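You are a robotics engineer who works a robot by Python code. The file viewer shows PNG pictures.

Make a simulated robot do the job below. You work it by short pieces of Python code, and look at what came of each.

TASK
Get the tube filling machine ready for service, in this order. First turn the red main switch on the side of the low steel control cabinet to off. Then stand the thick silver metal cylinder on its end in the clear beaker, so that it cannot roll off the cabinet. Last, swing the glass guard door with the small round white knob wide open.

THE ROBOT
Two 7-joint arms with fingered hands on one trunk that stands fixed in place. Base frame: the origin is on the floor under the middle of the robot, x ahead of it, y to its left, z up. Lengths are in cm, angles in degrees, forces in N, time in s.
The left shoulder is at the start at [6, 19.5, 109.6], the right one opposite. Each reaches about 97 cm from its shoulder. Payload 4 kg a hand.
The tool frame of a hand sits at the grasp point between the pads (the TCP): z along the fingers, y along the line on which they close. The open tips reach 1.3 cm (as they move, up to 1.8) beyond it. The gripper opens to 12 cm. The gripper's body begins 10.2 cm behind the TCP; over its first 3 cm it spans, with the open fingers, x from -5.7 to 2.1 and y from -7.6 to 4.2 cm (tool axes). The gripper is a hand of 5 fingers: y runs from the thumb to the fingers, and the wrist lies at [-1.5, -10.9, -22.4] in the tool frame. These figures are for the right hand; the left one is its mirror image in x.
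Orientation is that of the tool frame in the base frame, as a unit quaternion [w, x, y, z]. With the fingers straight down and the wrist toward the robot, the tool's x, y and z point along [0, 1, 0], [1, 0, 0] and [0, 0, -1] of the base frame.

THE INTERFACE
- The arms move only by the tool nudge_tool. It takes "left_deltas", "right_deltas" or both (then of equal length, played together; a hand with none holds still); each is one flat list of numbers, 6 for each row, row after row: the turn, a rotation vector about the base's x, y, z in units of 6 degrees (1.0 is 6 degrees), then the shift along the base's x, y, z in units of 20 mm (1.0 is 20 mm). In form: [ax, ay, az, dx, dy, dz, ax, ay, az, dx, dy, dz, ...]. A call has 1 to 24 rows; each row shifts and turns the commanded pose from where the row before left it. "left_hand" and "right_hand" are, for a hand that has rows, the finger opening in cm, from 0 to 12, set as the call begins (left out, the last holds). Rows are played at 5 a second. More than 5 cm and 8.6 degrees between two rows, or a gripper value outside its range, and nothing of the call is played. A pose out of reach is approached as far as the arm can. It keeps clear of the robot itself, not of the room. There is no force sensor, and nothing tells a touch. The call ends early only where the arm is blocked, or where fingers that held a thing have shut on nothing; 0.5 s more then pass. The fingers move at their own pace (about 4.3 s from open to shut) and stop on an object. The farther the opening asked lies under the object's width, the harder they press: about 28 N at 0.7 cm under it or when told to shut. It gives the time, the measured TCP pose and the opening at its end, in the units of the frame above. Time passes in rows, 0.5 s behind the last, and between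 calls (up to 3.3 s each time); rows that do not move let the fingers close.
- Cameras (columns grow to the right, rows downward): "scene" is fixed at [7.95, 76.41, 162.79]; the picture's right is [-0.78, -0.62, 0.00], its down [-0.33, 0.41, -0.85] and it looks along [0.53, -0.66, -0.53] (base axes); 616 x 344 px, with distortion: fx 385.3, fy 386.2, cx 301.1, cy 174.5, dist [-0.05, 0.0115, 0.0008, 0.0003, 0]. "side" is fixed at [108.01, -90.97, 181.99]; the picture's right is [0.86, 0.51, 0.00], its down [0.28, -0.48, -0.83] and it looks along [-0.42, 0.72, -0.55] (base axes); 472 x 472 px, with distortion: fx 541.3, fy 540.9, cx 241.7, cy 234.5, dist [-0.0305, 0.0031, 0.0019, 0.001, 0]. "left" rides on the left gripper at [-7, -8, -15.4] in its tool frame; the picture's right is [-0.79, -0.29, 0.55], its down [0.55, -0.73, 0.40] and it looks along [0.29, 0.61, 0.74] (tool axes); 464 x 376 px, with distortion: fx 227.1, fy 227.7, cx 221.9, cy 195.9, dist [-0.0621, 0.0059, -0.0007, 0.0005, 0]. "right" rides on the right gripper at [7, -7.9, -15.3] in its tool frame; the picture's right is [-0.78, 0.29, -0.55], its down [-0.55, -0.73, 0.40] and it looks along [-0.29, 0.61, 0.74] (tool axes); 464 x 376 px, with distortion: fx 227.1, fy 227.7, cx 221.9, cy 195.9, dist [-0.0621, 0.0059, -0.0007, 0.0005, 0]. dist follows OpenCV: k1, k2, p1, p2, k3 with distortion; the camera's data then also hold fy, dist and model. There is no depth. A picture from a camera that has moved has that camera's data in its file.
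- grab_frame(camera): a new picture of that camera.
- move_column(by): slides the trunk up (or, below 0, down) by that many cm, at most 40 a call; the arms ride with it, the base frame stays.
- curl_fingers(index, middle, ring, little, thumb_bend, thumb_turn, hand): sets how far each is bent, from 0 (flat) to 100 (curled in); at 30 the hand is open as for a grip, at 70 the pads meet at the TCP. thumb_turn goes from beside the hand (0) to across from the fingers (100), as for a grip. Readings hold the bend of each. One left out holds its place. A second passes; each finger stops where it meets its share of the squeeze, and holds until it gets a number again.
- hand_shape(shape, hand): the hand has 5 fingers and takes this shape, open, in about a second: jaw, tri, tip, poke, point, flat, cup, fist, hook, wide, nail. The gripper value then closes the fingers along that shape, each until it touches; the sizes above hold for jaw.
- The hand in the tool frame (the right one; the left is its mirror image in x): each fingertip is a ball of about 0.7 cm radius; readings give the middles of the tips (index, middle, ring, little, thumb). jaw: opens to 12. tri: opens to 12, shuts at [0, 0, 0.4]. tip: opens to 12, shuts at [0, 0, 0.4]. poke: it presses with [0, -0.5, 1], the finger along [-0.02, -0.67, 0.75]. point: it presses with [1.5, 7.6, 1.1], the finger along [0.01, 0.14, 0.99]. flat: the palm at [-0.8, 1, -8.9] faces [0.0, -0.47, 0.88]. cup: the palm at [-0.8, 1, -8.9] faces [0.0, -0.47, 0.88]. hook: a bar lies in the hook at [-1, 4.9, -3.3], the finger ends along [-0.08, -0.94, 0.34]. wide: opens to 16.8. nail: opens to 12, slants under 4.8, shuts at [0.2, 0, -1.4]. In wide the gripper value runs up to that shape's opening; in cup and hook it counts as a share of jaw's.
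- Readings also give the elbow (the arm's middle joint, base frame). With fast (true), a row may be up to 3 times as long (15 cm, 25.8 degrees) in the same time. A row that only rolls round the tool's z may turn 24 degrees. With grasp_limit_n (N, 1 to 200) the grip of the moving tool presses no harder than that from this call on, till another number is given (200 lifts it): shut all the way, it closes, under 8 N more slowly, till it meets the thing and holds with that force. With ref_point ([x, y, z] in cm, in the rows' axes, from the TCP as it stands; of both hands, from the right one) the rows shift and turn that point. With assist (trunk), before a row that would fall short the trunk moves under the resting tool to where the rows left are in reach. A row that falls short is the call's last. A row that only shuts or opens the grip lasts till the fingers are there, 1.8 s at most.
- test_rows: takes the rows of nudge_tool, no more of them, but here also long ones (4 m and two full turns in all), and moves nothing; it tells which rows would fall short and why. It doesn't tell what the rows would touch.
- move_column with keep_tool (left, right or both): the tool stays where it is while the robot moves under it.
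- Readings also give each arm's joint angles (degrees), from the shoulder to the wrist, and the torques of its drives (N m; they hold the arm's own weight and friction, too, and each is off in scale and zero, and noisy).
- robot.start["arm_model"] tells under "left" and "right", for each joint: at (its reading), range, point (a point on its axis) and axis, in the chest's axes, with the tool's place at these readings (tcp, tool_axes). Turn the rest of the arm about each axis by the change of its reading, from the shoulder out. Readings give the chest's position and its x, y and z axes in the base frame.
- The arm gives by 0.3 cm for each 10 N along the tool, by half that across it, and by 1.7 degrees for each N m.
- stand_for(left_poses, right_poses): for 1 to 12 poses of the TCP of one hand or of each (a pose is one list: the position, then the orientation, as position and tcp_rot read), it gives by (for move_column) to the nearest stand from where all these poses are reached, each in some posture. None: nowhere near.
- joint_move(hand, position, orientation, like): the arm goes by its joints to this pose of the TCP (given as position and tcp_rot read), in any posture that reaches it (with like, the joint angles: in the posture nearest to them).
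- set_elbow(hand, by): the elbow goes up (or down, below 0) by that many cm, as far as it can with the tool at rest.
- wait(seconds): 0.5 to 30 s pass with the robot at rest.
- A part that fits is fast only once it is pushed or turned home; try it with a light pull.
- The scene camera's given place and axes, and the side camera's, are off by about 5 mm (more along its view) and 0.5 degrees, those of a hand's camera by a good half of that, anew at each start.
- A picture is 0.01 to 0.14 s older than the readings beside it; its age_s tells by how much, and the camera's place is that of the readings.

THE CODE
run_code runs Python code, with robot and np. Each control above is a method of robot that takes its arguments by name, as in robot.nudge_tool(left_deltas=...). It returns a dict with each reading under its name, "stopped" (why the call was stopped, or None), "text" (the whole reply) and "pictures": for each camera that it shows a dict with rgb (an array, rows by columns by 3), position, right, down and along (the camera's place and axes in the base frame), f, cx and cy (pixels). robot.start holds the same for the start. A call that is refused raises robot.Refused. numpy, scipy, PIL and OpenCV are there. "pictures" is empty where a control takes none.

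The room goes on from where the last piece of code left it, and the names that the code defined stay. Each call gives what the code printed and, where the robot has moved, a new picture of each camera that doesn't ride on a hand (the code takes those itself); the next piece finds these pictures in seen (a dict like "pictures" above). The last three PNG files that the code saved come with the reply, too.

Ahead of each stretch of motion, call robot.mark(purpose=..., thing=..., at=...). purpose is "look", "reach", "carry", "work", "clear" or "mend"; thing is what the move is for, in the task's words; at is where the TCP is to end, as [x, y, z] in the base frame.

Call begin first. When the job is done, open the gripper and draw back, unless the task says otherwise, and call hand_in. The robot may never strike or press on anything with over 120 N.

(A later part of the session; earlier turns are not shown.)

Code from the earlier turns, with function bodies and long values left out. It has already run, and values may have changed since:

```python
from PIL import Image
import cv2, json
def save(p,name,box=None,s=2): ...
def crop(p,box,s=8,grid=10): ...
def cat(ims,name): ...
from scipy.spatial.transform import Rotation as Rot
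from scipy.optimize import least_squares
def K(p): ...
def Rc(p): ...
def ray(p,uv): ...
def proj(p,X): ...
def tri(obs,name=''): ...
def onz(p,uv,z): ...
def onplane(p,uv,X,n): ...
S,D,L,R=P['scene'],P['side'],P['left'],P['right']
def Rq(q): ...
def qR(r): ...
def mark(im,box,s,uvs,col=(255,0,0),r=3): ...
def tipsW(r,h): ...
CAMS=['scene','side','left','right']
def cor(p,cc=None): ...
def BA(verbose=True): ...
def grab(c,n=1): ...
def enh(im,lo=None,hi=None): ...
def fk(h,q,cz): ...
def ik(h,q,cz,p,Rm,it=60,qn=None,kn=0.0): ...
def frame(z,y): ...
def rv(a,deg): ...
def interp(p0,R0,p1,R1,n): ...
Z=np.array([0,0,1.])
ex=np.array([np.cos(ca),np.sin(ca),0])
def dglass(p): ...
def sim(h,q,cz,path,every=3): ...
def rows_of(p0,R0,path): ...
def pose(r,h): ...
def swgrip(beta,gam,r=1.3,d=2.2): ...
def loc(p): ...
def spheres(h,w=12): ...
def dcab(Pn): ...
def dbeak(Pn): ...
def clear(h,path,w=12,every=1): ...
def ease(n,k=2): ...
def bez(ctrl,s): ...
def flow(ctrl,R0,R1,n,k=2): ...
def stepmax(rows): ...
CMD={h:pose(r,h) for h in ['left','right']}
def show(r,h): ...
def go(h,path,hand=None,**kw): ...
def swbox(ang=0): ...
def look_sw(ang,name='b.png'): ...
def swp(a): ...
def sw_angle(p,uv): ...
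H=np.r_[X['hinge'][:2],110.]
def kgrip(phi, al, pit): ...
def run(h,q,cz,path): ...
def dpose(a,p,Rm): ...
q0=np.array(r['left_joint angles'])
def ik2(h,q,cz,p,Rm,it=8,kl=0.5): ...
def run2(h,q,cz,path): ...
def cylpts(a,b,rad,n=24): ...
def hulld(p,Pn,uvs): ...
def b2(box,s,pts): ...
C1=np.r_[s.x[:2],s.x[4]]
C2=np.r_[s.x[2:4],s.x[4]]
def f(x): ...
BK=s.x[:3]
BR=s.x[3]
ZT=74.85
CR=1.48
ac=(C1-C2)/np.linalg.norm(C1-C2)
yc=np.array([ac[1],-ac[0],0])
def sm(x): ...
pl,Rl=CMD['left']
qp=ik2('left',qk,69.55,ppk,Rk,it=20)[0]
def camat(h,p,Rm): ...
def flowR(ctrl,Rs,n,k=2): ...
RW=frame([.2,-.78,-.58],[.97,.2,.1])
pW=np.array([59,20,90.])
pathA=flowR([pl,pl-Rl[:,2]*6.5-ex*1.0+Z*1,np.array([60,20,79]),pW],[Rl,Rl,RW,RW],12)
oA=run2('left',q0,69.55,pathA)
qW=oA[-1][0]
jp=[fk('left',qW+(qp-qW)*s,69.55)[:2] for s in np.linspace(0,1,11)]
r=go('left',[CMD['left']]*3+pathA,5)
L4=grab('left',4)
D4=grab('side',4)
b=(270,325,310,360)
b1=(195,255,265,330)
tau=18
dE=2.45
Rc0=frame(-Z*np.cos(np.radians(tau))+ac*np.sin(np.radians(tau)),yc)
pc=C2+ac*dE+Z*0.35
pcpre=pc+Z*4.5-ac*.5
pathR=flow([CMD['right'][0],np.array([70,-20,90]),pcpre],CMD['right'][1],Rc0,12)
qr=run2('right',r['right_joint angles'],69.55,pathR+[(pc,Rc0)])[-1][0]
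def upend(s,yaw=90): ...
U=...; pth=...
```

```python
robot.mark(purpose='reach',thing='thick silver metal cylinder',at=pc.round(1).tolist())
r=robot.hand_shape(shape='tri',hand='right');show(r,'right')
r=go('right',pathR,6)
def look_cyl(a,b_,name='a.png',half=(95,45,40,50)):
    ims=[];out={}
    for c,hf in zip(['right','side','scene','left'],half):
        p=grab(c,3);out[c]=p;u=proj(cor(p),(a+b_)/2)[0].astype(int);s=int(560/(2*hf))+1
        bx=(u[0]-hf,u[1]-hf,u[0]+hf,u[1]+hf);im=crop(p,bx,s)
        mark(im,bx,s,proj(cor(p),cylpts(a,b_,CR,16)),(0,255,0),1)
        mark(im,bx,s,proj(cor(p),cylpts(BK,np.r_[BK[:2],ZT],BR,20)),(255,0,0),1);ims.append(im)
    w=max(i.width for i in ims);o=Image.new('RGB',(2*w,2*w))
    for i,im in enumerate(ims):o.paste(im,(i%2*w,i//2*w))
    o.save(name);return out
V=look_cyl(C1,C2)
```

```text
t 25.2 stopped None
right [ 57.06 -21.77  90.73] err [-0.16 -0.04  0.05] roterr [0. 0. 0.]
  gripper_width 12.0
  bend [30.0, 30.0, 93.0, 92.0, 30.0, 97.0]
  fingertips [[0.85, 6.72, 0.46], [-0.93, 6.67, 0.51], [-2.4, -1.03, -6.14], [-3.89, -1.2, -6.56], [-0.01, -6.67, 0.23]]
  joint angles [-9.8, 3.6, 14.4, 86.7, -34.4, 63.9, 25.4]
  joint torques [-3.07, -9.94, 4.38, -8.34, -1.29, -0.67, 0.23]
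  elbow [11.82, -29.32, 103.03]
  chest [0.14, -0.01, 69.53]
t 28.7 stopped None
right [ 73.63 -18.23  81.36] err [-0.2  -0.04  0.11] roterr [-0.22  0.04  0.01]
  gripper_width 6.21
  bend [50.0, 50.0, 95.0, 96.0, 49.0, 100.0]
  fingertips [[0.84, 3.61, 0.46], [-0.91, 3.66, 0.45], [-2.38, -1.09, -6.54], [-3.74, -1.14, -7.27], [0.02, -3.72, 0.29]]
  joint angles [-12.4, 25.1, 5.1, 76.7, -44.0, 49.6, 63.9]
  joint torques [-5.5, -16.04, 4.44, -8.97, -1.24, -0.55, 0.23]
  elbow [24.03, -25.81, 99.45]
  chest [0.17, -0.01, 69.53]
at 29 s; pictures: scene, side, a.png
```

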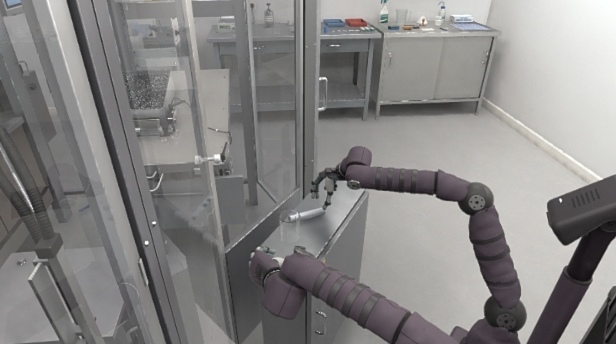

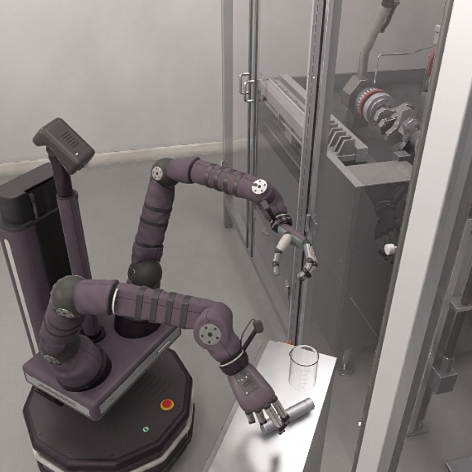

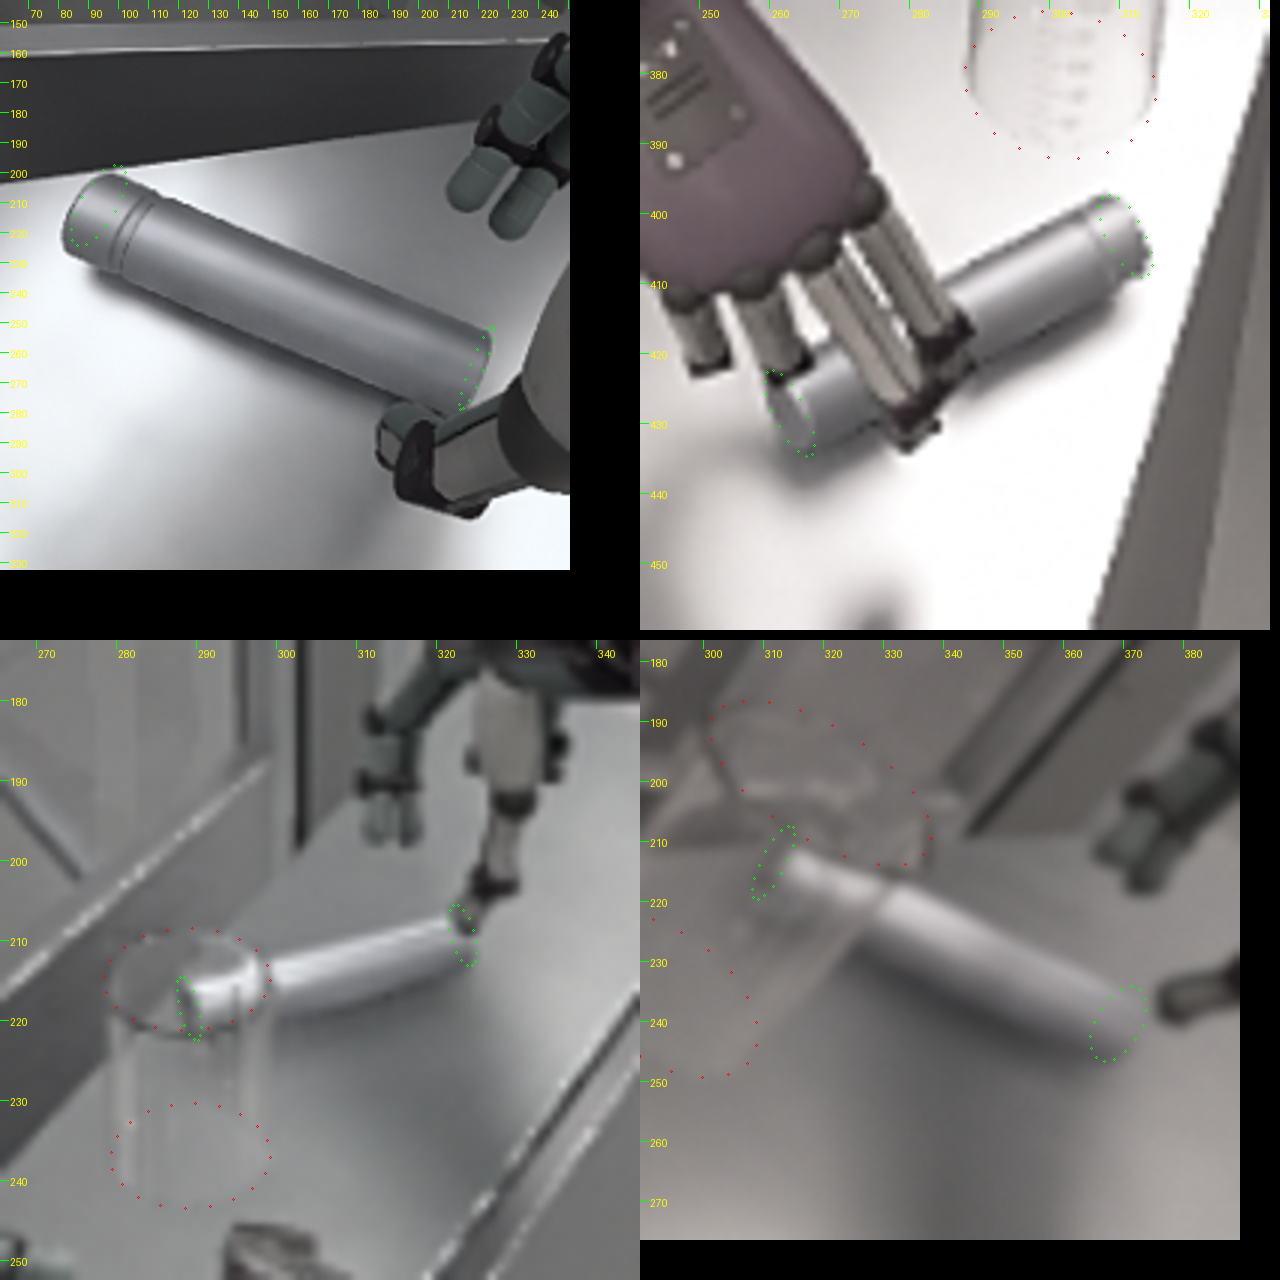

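```python
pc=C2+ac*dE+Z*0.22-yc*0.05
r=go('right',flow([CMD['right'][0],pc+Z*1.5,pc],Rc0,Rc0,6),4.8)
tq0=r['right_joint torques']
r=go('right',[CMD['right']],0)
print(tipsW(r,'right'))
V=look_cyl(C1,C2)
```

```text
t 30.2 stopped None
right [ 74.12 -17.64  76.81] err [0.1  0.09 0.19] roterr [-0.31 -0.02 -0.01]
  gripper_width 4.9
  bend [54.0, 54.0, 95.0, 96.0, 53.0, 100.0]
  fingertips [[0.9, 3.16, 0.53], [-0.9, 3.1, 0.53], [-2.38, -1.09, -6.54], [-3.74, -1.14, -7.27], [0.08, -3.14, 0.32]]
  joint angles [-12.8, 25.9, 2.3, 83.1, -46.9, 42.8, 68.7]
  joint torques [-5.17, -15.94, 3.59, -7.63, -1.15, -0.32, 0.24]
  elbow [24.46, -25.77, 99.37]
  chest [0.17, 0.0, 69.53]
t 32.5 stopped None
right [ 74.08 -17.68  76.76] err [0.06 0.05 0.14] roterr [-0.3  -0.01 -0.11]
  gripper_width 1.93
  bend [63.0, 64.0, 100.0, 100.0, 61.0, 100.0]
  fingertips [[0.89, 1.65, 0.51], [-0.86, 1.61, 0.36], [-2.37, -0.77, -7.53], [-3.72, -0.9, -8.1], [0.0, -2.09, 0.38]]
  joint angles [-12.8, 25.9, 2.2, 83.2, -46.9, 42.7, 68.8]
  joint torques [-5.59, -15.67, 3.82, -7.75, -1.08, -0.12, 0.14]
  elbow [24.46, -25.77, 99.37]
  chest [0.17, 0.0, 69.53]
[[ 76.01 -17.58  76.55]
 [ 75.16 -19.07  76.16]
 [ 71.23 -21.32  83.21]
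 [ 70.43 -22.54  83.34]
 [ 72.3  -16.59  76.39]]
at 32 s; pictures: scene, side, a.png
```

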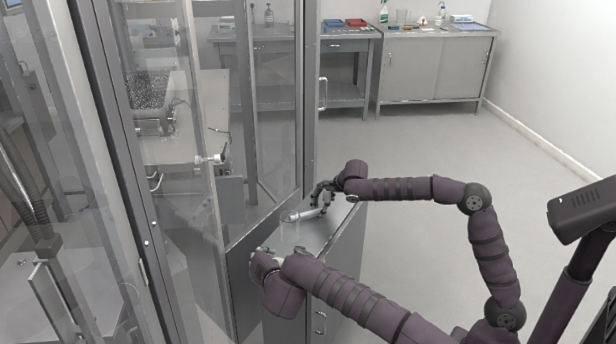

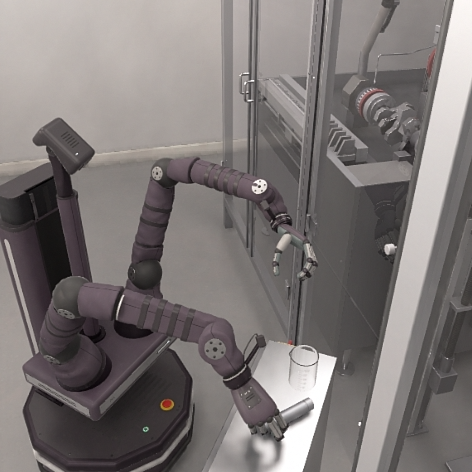

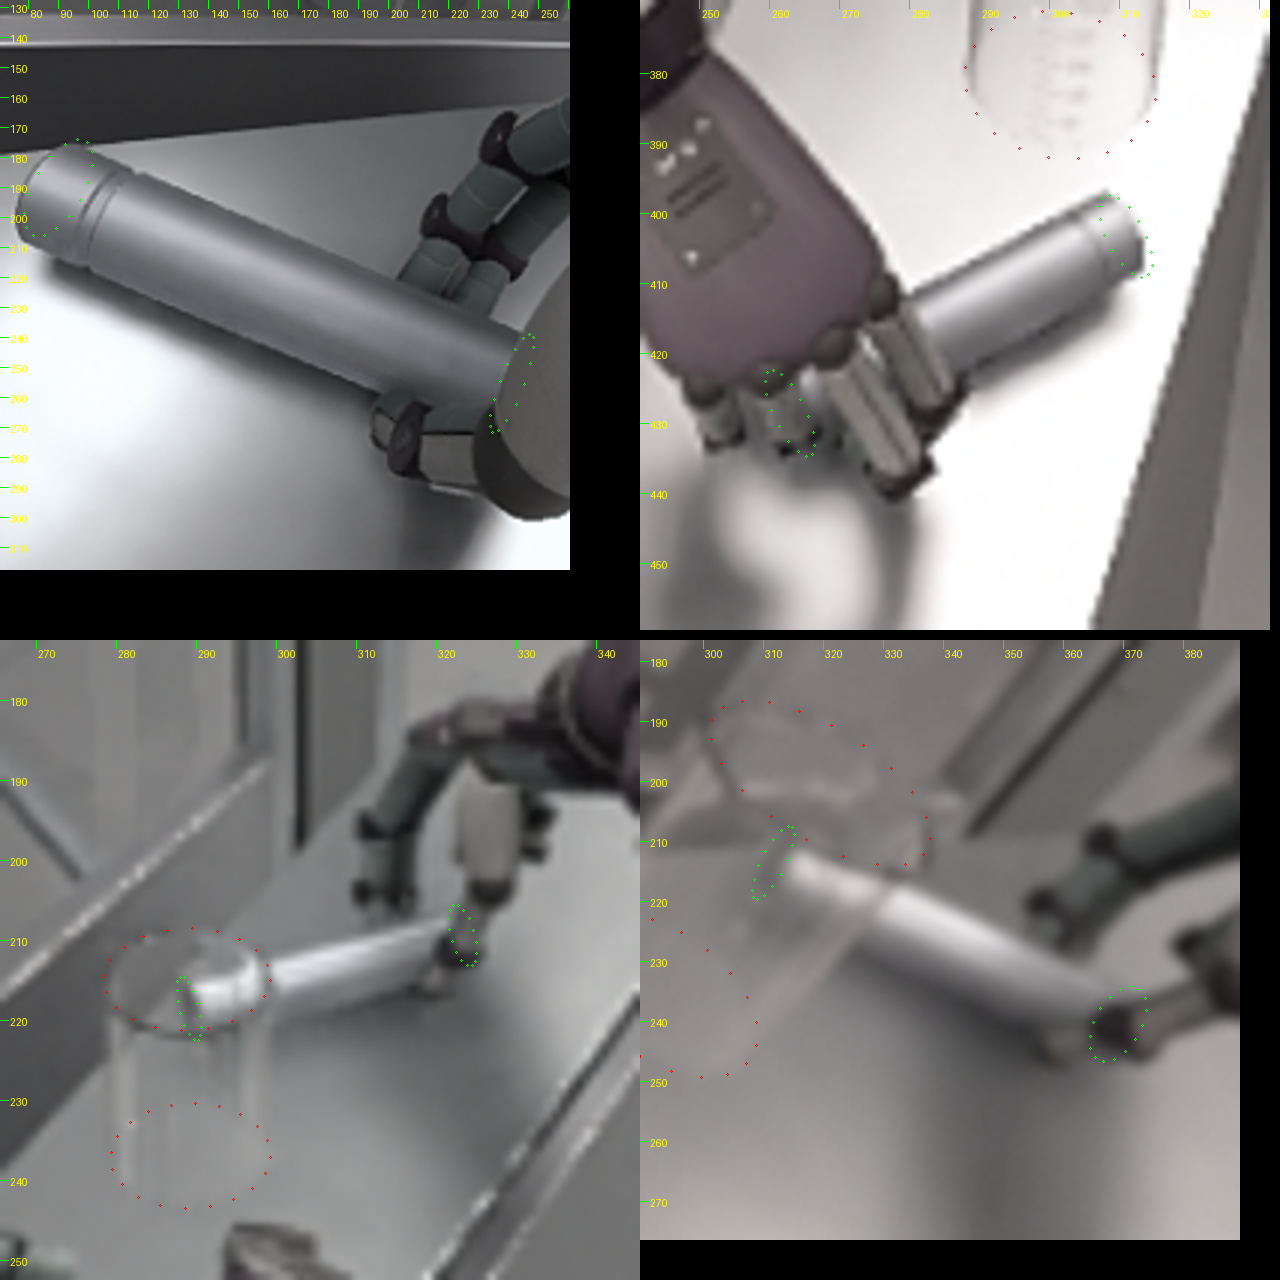

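```python
YAW=85
e1=Rc0.T@(C1-yc*.15-pc-Z*.1);e2=Rc0.T@(C2-yc*.15-pc-Z*.1)   # cylinder ends in the tool frame
def upend(s):
    tl=90*min(1,np.sin(np.pi/2*min(s/.9,1))*.6+.4*min(s/.85,1))
    Rw=rv(Z,YAW*sm(s)**1.0)@rv(yc,-tl)@Rc0
    pe=BK+Z*2.5-rv(Z,YAW)@rv(yc,-90)@Rc0@e1
    p=bez([pc,pc+Z*10+ac*1,np.array([74,-21,101.5]),pe],s)
    return (p,Rw)
ss=np.linspace(0,1,21)[1:]
o=run2('right',r['right_joint angles'],69.55,[upend(s) for s in ss])
for s,x in zip(ss,o):
    p,Rm=upend(s);Pn=cylpts(p+Rm@e1,p+Rm@e2,CR)
    print('%.2f'%s,p.round(1),'tilt %.0f'%np.degrees(np.arcsin(-(Rm@(e1-e2))[2]/13.9)),'low %.1f beak %.1f'%(Pn[:,2].min(),dbeak(Pn).min()),x[0].round(0),round(x[1],2))
robot.mark(purpose='carry',thing='thick silver metal cylinder',at=[74.0,-1.3,86.6])
r=go('right',[upend(s) for s in ease(8)*.3])
def held(r):
    p,Rm=pose(r,'right');return p+Rm@e1,p+Rm@e2
V=look_cyl(*held(r),half=(110,50,40,60))
```

```text
0.05 [ 74.1 -17.6  78.2] tilt 7 low 75.0 beak 3.2 [-14.  29.   3.  76. -48.  52.  64.] 0.0
0.10 [ 74.1 -17.6  79.7] tilt 14 low 75.3 beak 3.0 [-16.  33.   4.  69. -49.  60.  58.] 0.0
0.15 [ 74.2 -17.6  81.4] tilt 20 low 75.7 beak 2.9 [-17.  37.   5.  61. -51.  67.  51.] 0.0
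0.20 [ 74.2 -17.6  83. ] tilt 27 low 76.2 beak 2.8 [-19.  40.   6.  54. -54.  73.  44.] 0.0
0.25 [ 74.2 -17.6  84.7] tilt 33 low 76.9 beak 2.9 [-21.  43.   7.  47. -57.  77.  35.] 0.0
0.30 [ 74.2 -17.5  86.3] tilt 40 low 77.6 beak 3.2 [-22.  45.   7.  43. -60.  79.  27.] 0.0
0.35 [ 74.2 -17.4  87.9] tilt 46 low 78.5 beak 3.7 [-23.  46.   7.  43. -62.  79.  21.] 0.0
0.40 [ 74.2 -17.2  89.5] tilt 52 low 79.4 beak 4.3 [-24.  44.   7.  46. -65.  77.  15.] 0.0
0.45 [ 74.2 -16.9  91. ] tilt 57 low 80.4 beak 4.9 [-25.  41.   6.  51. -67.  73.  11.] 0.0
0.50 [ 74.2 -16.5  92.4] tilt 62 low 81.4 beak 5.6 [-26.  37.   6.  58. -70.  69.   8.] 0.0
0.55 [ 74.2 -16.   93.7] tilt 67 low 82.5 beak 6.0 [-27.  34.   6.  64. -73.  64.   6.] 0.0
0.60 [ 74.1 -15.3  95. ] tilt 72 low 83.5 beak 6.2 [-27.  30.   5.  70. -76.  59.   4.] 0.0
0.65 [ 74.1 -14.4  96. ] tilt 76 low 84.5 beak 6.2 [-27.  27.   5.  75. -79.  54.   2.] 0.0
0.70 [ 74.1 -13.3  97. ] tilt 80 low 85.4 beak 6.0 [-27.  24.   5.  80. -82.  48.   1.] 0.0
0.75 [ 74.  -12.   97.7] tilt 84 low 86.1 beak 5.4 [-27.  22.   5.  84. -86.  43.   1.] 0.0
0.80 [ 74.  -10.4  98.3] tilt 87 low 86.8 beak 4.6 [-27.  21.   5.  86. -90.  39.   2.] 0.0
0.85 [74.  -8.5 98.7] tilt 88 low 87.2 beak 3.7 [-27.  20.   5.  89. -95.  36.   4.] 0.0
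0.90 [74.  -6.4 98.8] tilt 88 low 87.4 beak 3.0 [-27.  21.   6.  88. -94.  35.   3.] 0.0
0.95 [74.  -3.9 98.7] tilt 88 low 87.3 beak 2.9 [-29.  23.   7.  87. -94.  35.   3.] 0.0
1.00 [73.9 -1.1 98.4] tilt 88 low 87.0 beak 3.3 [-30.  25.   7.  85. -95.  36.   4.] 0.0
t 35.4 stopped None
right [ 74.13 -17.65  86.37] err [-0.1  -0.14  0.05] roterr [-0.46  0.08  0.14]
  gripper_width 1.83
  bend [63.0, 65.0, 100.0, 100.0, 63.0, 100.0]
  fingertips [[1.02, 1.59, 0.55], [-0.86, 1.61, 0.36], [-2.54, -0.66, -7.93], [-3.83, -0.64, -8.42], [-0.06, -2.08, 0.38]]
  joint angles [-22.5, 44.5, 5.9, 44.4, -59.1, 78.7, 27.4]
  joint torques [-7.14, -21.98, 2.19, -8.35, -1.84, -0.61, 0.33]
  elbow [31.18, -16.97, 94.43]
  chest [0.12, 0.08, 69.59]
at 35 s; pictures: scene, side, a.png
```

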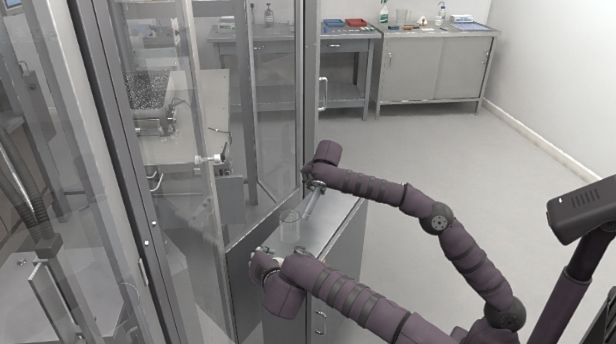

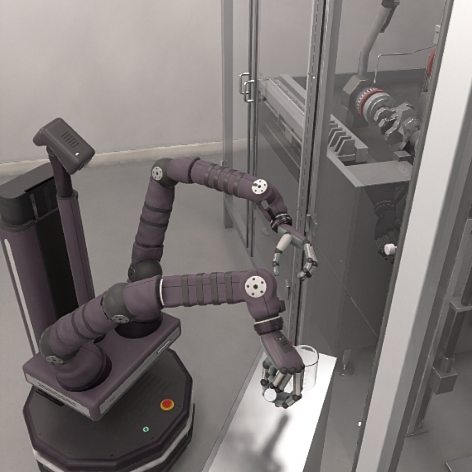

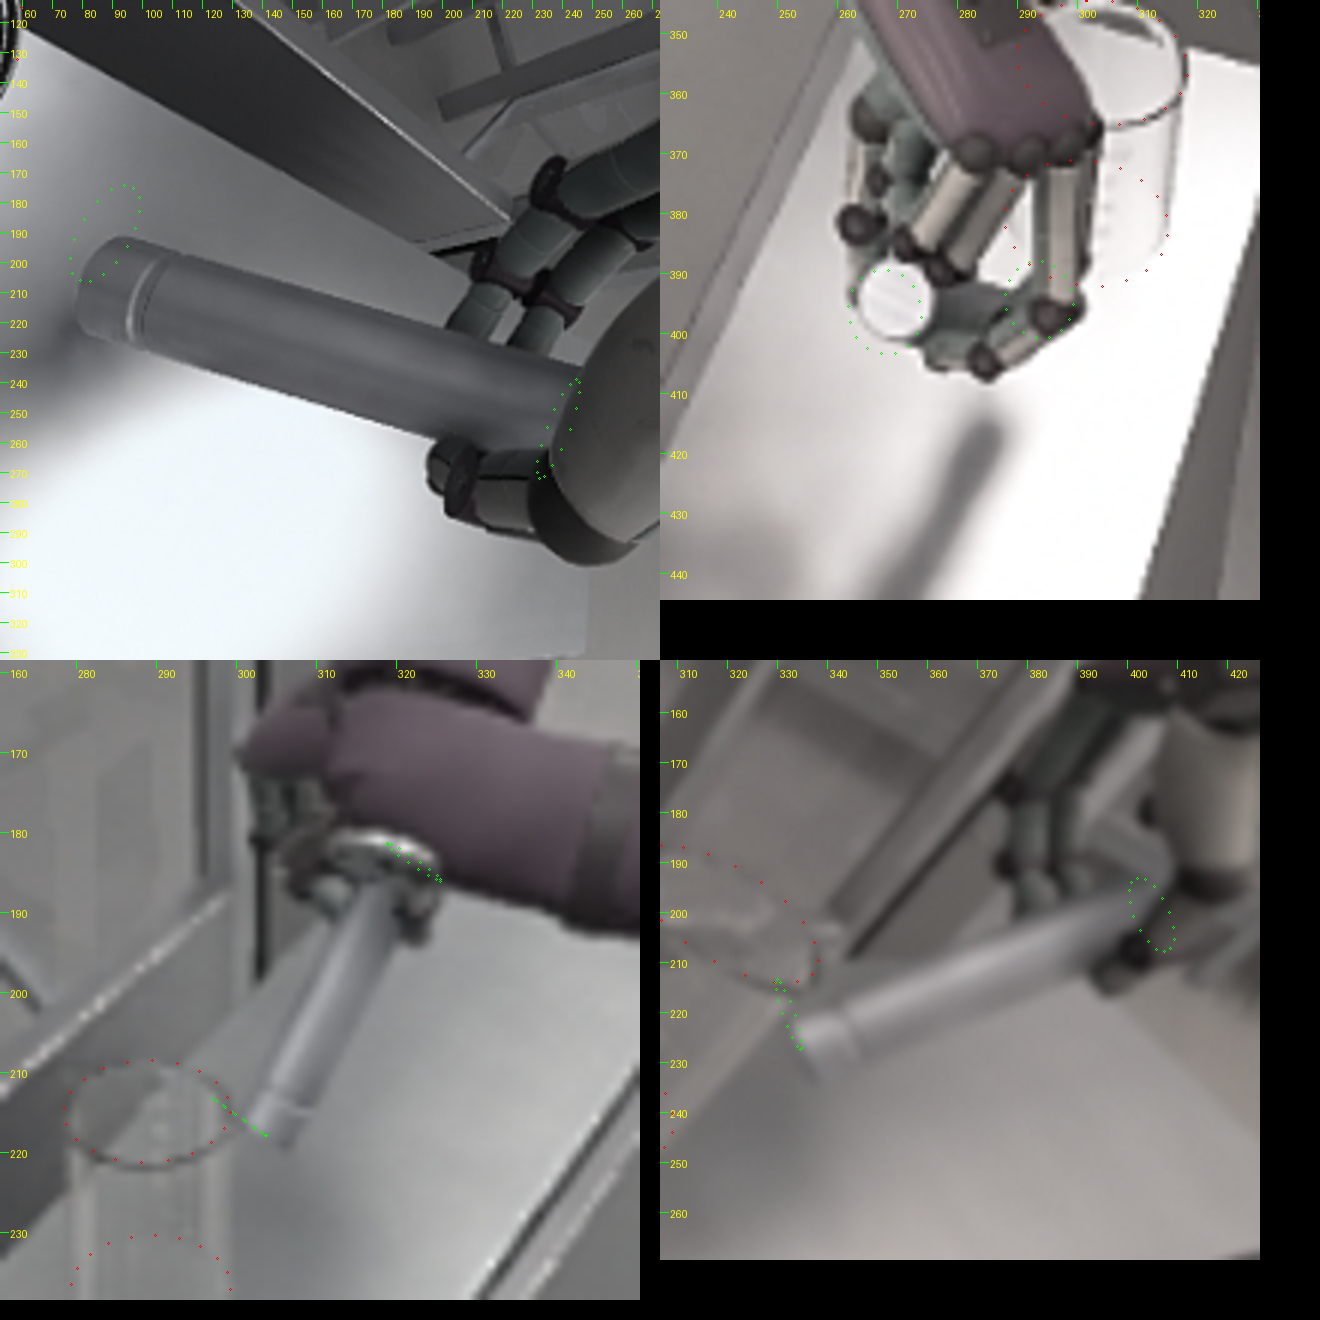

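```python
pth=[upend(.3+.7*s) for s in ease(18)];print(stepmax(rows_of(*CMD['right'],pth)))
r=go('right',pth)
V=look_cyl(*held(r),half=(110,60,45,60))
```

```text
(np.float64(7.3), np.float64(2.2))
t 40.4 stopped None
right [73.76 -1.26 98.43] err [-0.18 -0.18  0.02] roterr [0.12 0.14 0.03]
  gripper_width 1.76
  bend [63.0, 64.0, 100.0, 100.0, 61.0, 100.0]
  fingertips [[1.03, 1.75, 0.57], [-0.77, 1.54, 0.41], [-2.54, -0.66, -7.93], [-3.83, -0.64, -8.42], [0.1, -2.17, 0.42]]
  joint angles [-29.6, 24.4, 8.2, 86.0, -95.2, 36.8, 4.2]
  joint torques [-5.59, -17.15, 5.15, -10.66, -1.44, 0.03, 0.09]
  elbow [21.11, -21.04, 101.43]
  chest [0.22, 0.08, 69.71]
at 40 s; pictures: scene, side, a.png
```

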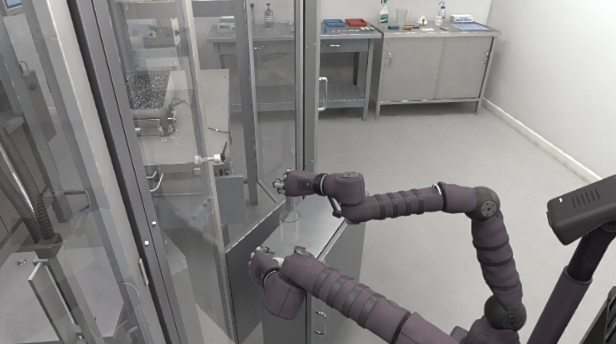

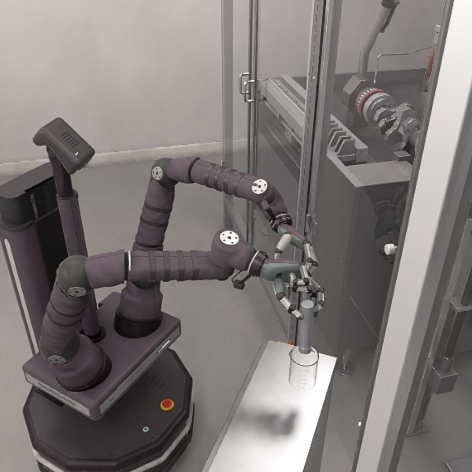

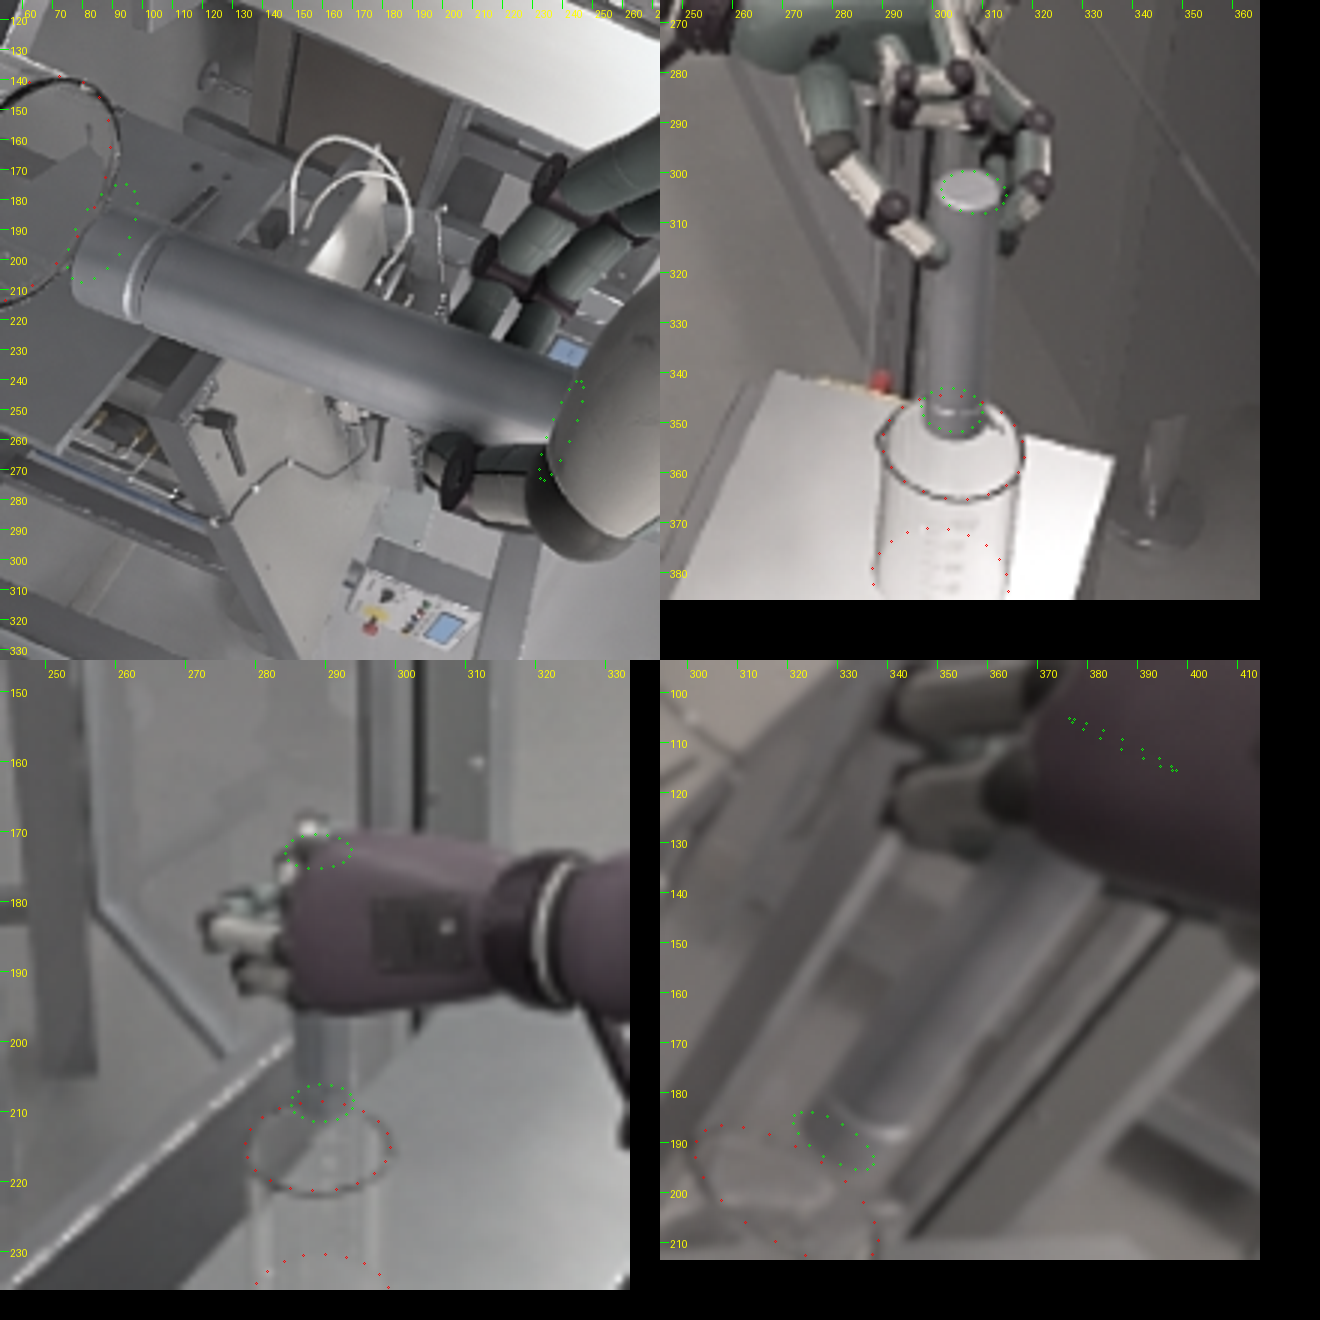

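```python
V={c:grab(c,6) for c in CAMS}
enh(crop(V['right'],(65,170,255,275),7)).save('a.png')
cat([enh(crop(V['side'],(285,290,330,360),13)),enh(crop(V['scene'],(272,188,308,226),16))],'b.png')
enh(crop(V['left'],(305,120,395,210),10)).save('c.png')
```

```text
at 40 s; pictures: a.png, b.png, c.png
```

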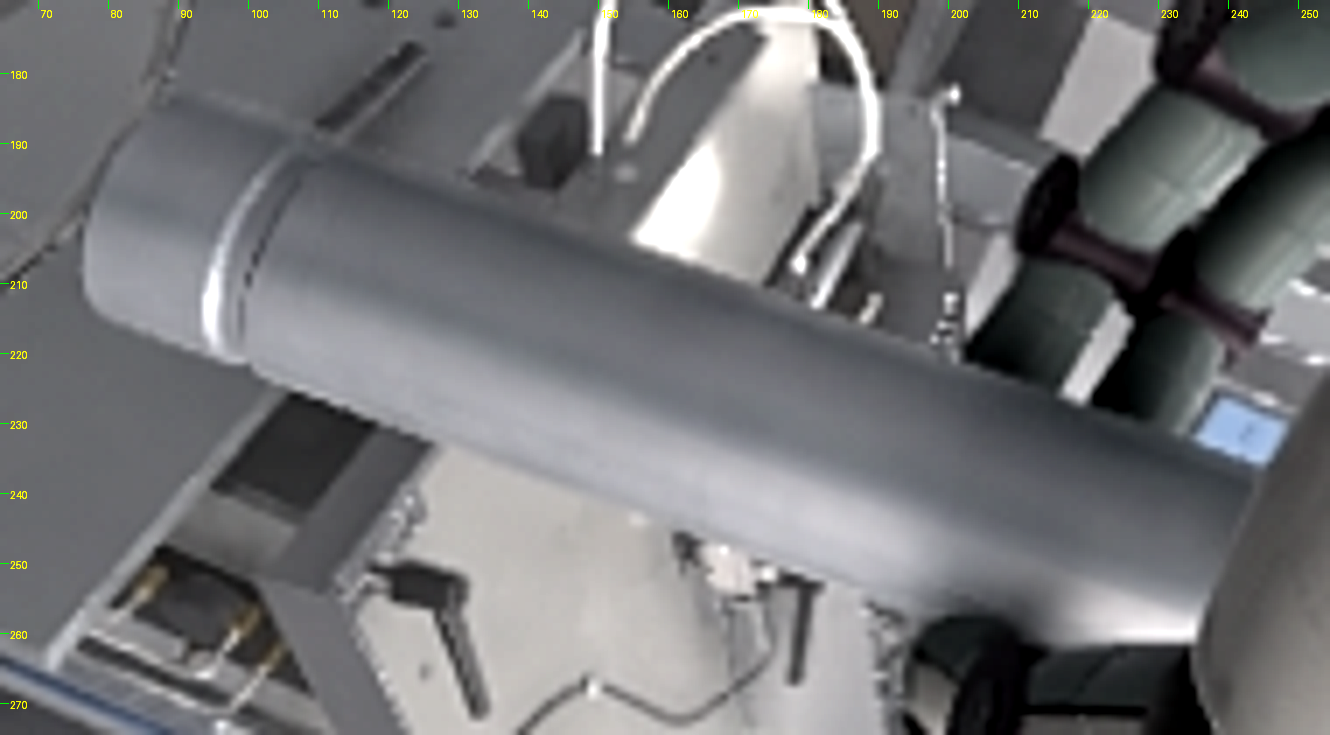

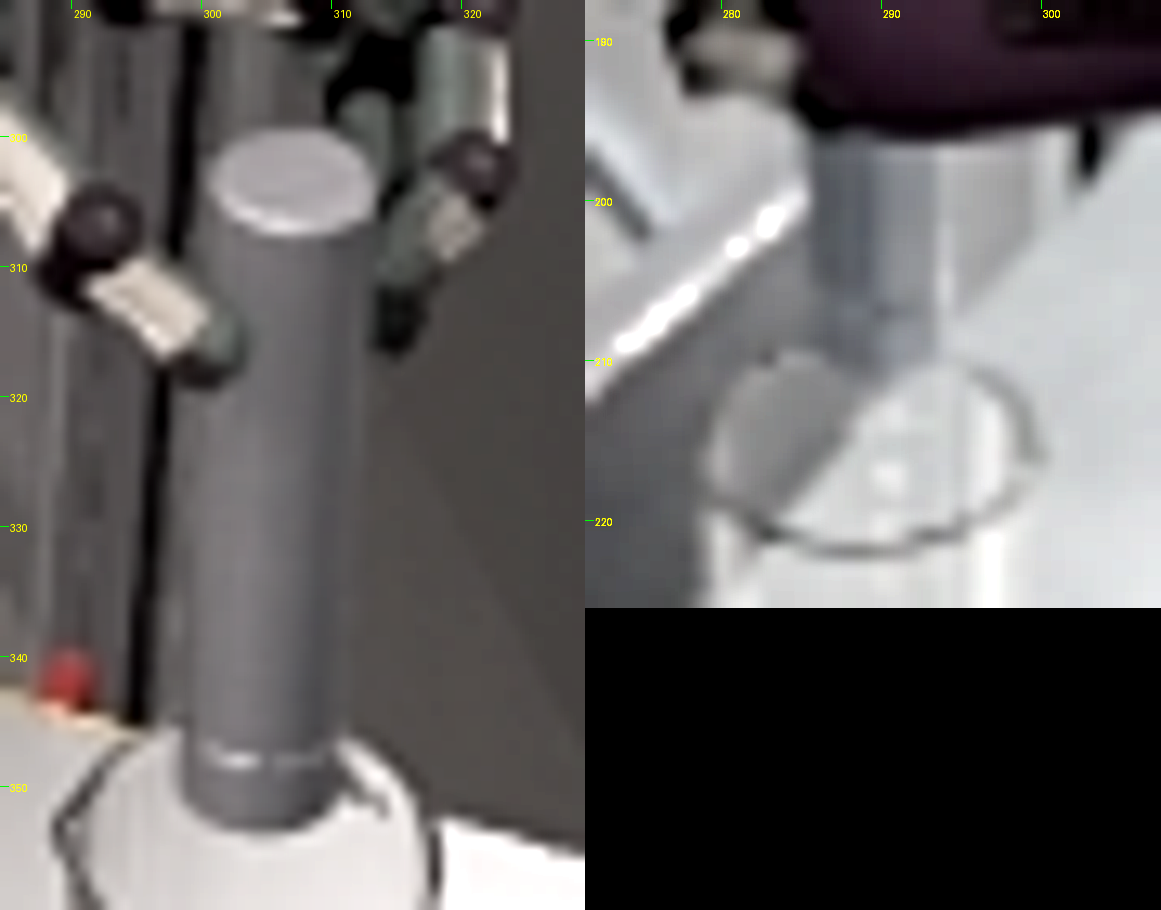

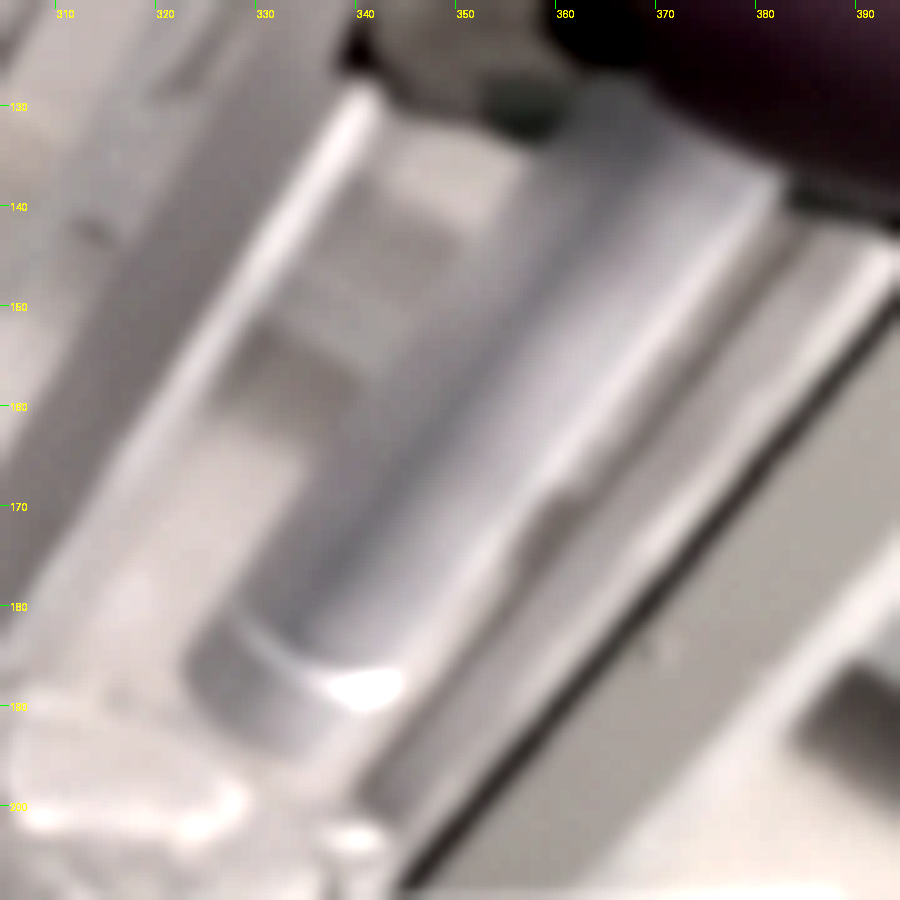

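```python
sR=b2((65,170),7,[(330,135),(660,250),(850,315),(1080,400),(1240,462),(300,394),(500,470),(650,524),(830,585),(84,260),(100,315)])
sD=b2((285,290),13,[(213,180),(290,128),(378,182),(183,770),(258,831),(338,790)])
sS=b2((272,188),16,[(812-585,165),(945-585,165),(940-585,330)])
sL=b2((305,120),10,[(520,175),(305,470),(215,600),(185,665),(250,745),(770,215),(650,380),(500,575),(375,745)])
def f(x):
    Pn=cylpts(x[:3],x[3:6],x[6],48)
    return np.r_[hulld(V['right'],Pn,sR),hulld(V['side'],Pn,sD),hulld(V['scene'],Pn,sS),hulld(V['left'],Pn,sL)*.7,(np.linalg.norm(x[:3]-x[3:6])-14)*2]
a_,b_=held(r)
x0=np.r_[a_,b_,1.48]
s=least_squares(lambda d:f(x0+d-10),np.ones(7)*10,diff_step=2e-3,loss='soft_l1');x=x0+s.x-10;print(x,s.fun)
A_,B_=x[:3],x[3:6];ax=(B_-A_)/np.linalg.norm(B_-A_);print(np.linalg.norm(B_-A_),np.degrees(ax[:2]))
print(tipsW(r,'right'))
```

```text
[ 74.3   -2.11  87.21  73.45  -1.24 100.78   1.52] [ 0.41 -0.08 -0.53 -0.22  0.38  0.05 -0.31 -0.18  0.48  0.4   0.42  0.93
  0.35 -0.27  0.64 -0.31 -0.1   0.5   0.51  0.39  0.49 -0.05 -0.01 -0.58
 -1.49 -0.54 -1.06 -1.23 -1.69 -0.75]
13.623047145108826 [-3.58  3.64]
[[ 74.9    0.09  97.27]
 [ 75.13  -0.31  99.03]
 [ 67.75   1.87 103.32]
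 [ 67.71   1.92 104.7 ]
 [ 72.88  -3.28  98.2 ]]
at 40 s; pictures: none, as the robot has not moved
```

```python
def fitcyl(obs,a_,b_,Lc=13.95):
    def f(x):
        Pn=cylpts(x[:3],x[3:6],x[6],48);o=x[7:].reshape(-1,2)
        return np.concatenate([hulld(p,Pn,np.array(s_)+o[i])*2 for i,(p,s_) in enumerate(obs)]+[o.ravel()/1.2,[(np.linalg.norm(x[:3]-x[3:6])-Lc)*10]])
    x0=np.r_[a_,b_,1.48,np.zeros(2*len(obs))]
    s=least_squares(lambda d:f(x0+d-10),np.ones(len(x0))*10,diff_step=2e-3,loss='soft_l1');x=x0+s.x-10;print(x,(s.fun/2).round(1))
    ax=(x[3:6]-x[:3]);ax/=np.linalg.norm(ax);print('lean',np.degrees(ax[:2]));return x[:3],x[3:6]
A_,B_=fitcyl([(V['right'],sR),(V['side'],sD),(V['scene'],sS),(V['left'],sL)],A_,B_)
print(np.linalg.norm(BK[:2]-H[:2]))
```

```text
[ 74.3   -2.1   87.21  73.53  -1.24 101.04   1.53  -0.42  -0.19  -0.23
  -0.59   0.03   0.45   0.19  -2.24] [ 0.6  0.  -0.5 -0.2  0.4  0.1 -0.3 -0.2  0.5 -0.   0.2  0.4  0.6  0.4
  0.4  0.3  0.3  0.6  0.4  0.1 -0.  -1.  -1.  -0.1 -0.1  0.1 -0.5 -0.6
 -1.2 -0.2 -0.1 -0.1 -0.2  0.   0.2  0.1 -0.9 -0.3]
lean [-3.19  3.55]
61.989564897079696
at 40 s; pictures: none, as the robot has not moved
```

```python
pm,Rmm=pose(r,'right');pcmd,Rcmd=CMD['right']
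e1=Rmm.T@(A_-pm);e2=Rmm.T@(B_-pm);CR=1.5
ax=Rcmd@(e2-e1);ax/=np.linalg.norm(ax)
w=np.cross(ax,Z);Rv=Rot.from_rotvec(w/np.linalg.norm(w)*np.arcsin(np.linalg.norm(w))).as_matrix()@Rcmd
def place(zb): return np.r_[BK[:2],zb]-Rv@e1
pth=flowR([pcmd,place(86.5),place(83),place(76.2)],[Rcmd,Rv,Rv,Rv],12)
for p,Rm in pth[::2]:print(p,dbeak(cylpts(p+Rm@e1,p+Rm@e2,CR)).min())
clear('right',[(place(75),Rv)],2.2)
r=go('right',pth)
V=look_cyl(*held(r),half=(110,50,40,60))
```

```text
[73.97 -1.09 98.34] 3.1841493684215822
[74.09 -1.14 97.68] 2.69945850011416
[74.18 -1.18 96.24] 1.9653476936261525
[74.22 -1.19 94.07] 1.951929895049269
[74.24 -1.2  91.16] 1.981188079075967
[74.24 -1.2  88.14] 1.9851684583077736
0 [74.2 -1.2 86.3] glass 18.5(11) cab 8.9(17) beaker 1.3(0)
t 43.3 stopped None
right [74.09 -1.19 87.52] err [-0.15  0.01  0.05] roterr [-0.04 -0.19 -0.15]
  gripper_width 1.77
  bend [63.0, 64.0, 100.0, 100.0, 61.0, 100.0]
  fingertips [[0.91, 1.57, 0.46], [-0.77, 1.54, 0.41], [-2.54, -0.66, -7.93], [-3.83, -0.64, -8.42], [-0.03, -2.04, 0.44]]
  joint angles [-25.2, 25.0, 5.6, 98.4, -112.8, 32.4, 28.4]
  joint torques [-5.64, -18.04, 5.13, -10.34, -0.97, 0.64, 0.11]
  elbow [22.28, -22.48, 101.07]
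  chest [0.23, 0.08, 69.71]
at 43 s; pictures: scene, side, a.png
```

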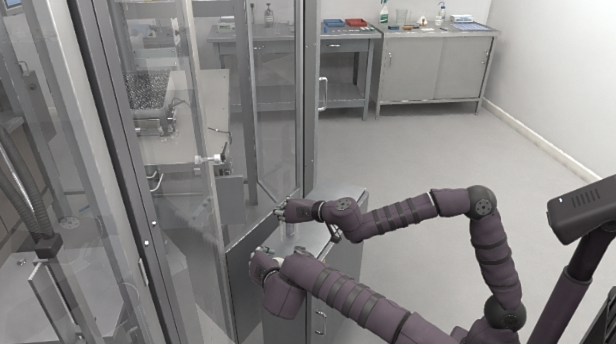

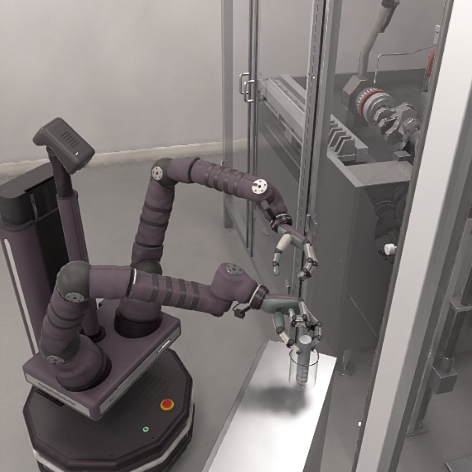

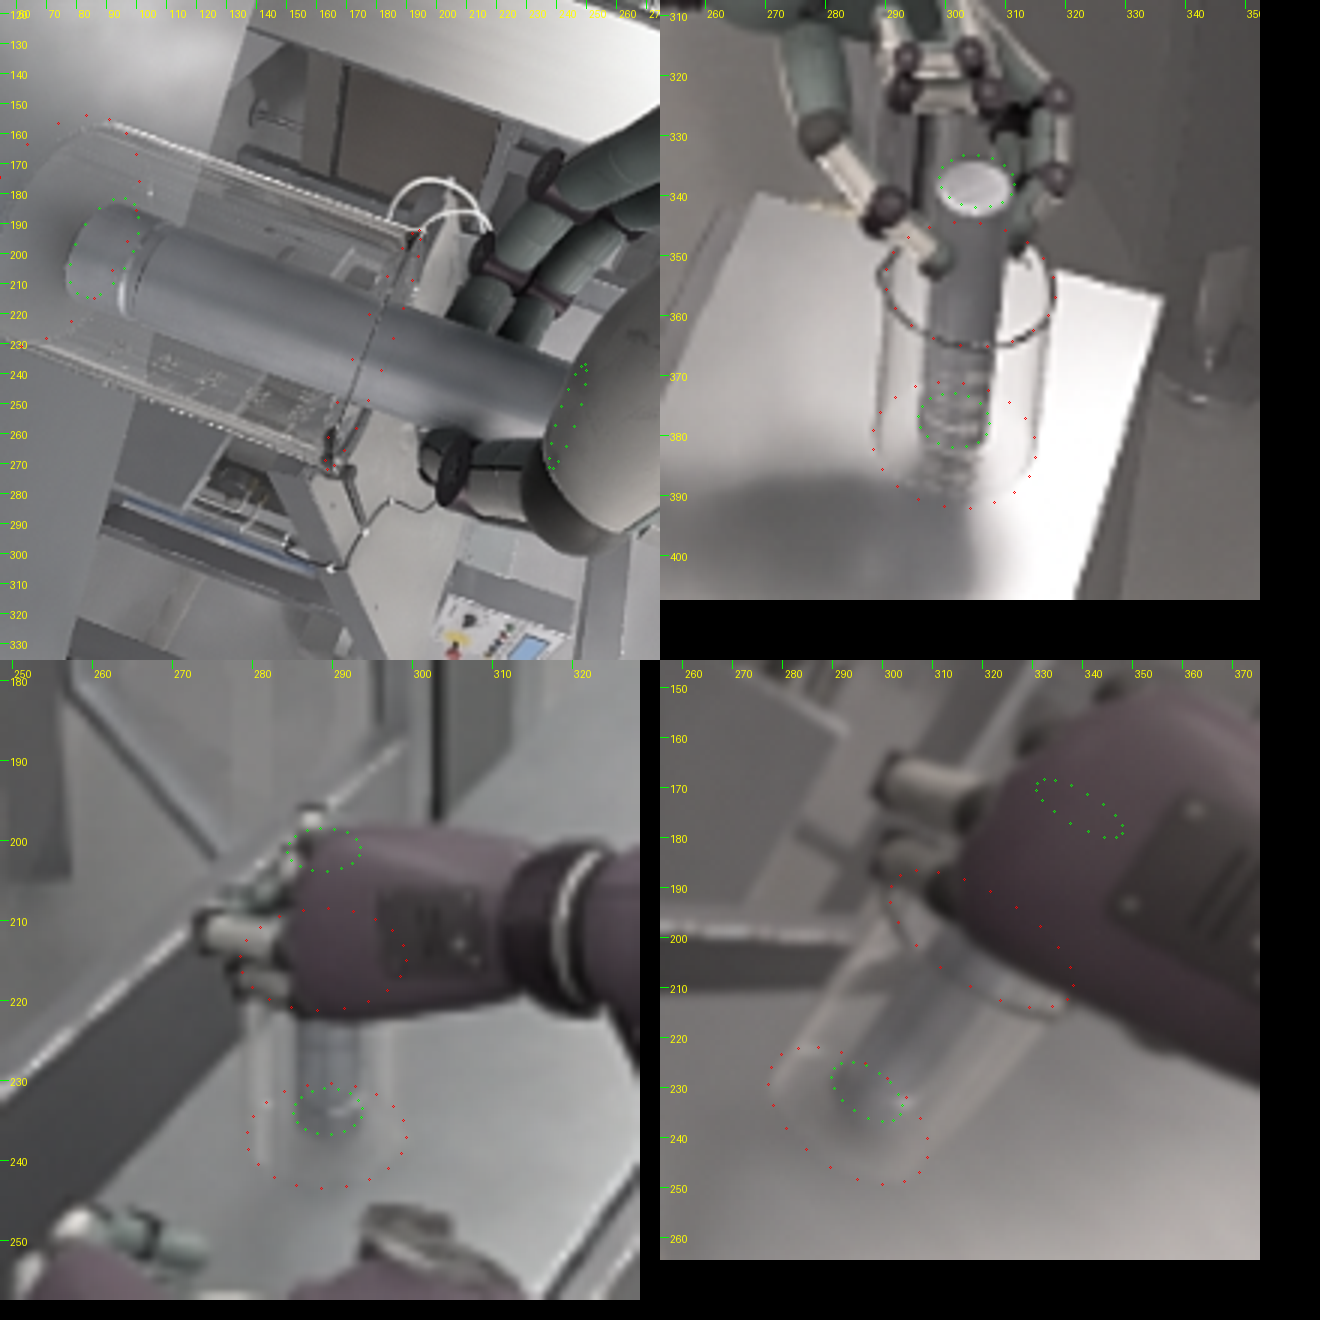

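```python
V0=V
r=go('right',[(place(z),Rv) for z in(75.8,75.45,75.2,75.05)])
V=look_cyl(*held(r),half=(110,50,40,60))
def shift(a,b,box):
    g=lambda p:cv2.cvtColor(p['rgb'],cv2.COLOR_RGB2GRAY).astype(np.float32)
    A=cv2.resize(g(a)[box[1]:box[3],box[0]:box[2]],None,fx=8,fy=8,interpolation=cv2.INTER_CUBIC)
    B=cv2.resize(g(b)[box[1]-12:box[3]+12,box[0]-12:box[2]+12],None,fx=8,fy=8,interpolation=cv2.INTER_CUBIC)
    m=cv2.matchTemplate(B,A,cv2.TM_CCOEFF_NORMED);_,v,_,l=cv2.minMaxLoc(m);return np.array(l)/8-12,round(v,2)
print('in hand',shift(V0['right'],V['right'],(88,195,112,218)))
print('top in side',shift(V0['side'],V['side'],(297,333,313,346)),'expected',proj(cor(D),held(r)[1])-proj(cor(D),held(r)[1]+Z*1.15))
print('knuckles in side',shift(V0['side'],V['side'],(288,313,310,328)))
```

```text
t 44.3 stopped None
right [73.98 -1.24 86.98] err [-0.26 -0.04  0.66] roterr [ 0.19 -0.63 -0.04]
  gripper_width 1.75
  bend [64.0, 64.0, 100.0, 100.0, 63.0, 100.0]
  fingertips [[0.81, 1.63, 0.54], [-0.77, 1.54, 0.41], [-2.54, -0.66, -7.93], [-3.83, -0.64, -8.42], [-0.13, -2.07, 0.44]]
  joint angles [-24.6, 25.0, 5.6, 99.4, -115.8, 32.5, 31.4]
  joint torques [-3.03, -10.94, 3.79, -4.92, 0.34, 0.07, 0.47]
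  elbow [22.49, -22.46, 100.74]
  chest [0.19, 0.08, 69.73]
in hand (array([1. , 0.5]), 0.96)
top in side (array([-0.38,  1.38]), 0.98) expected [[-0.34  3.49]]
knuckles in side (array([-0.62,  1.88]), 0.94)
at 44 s; pictures: scene, side, a.png
```

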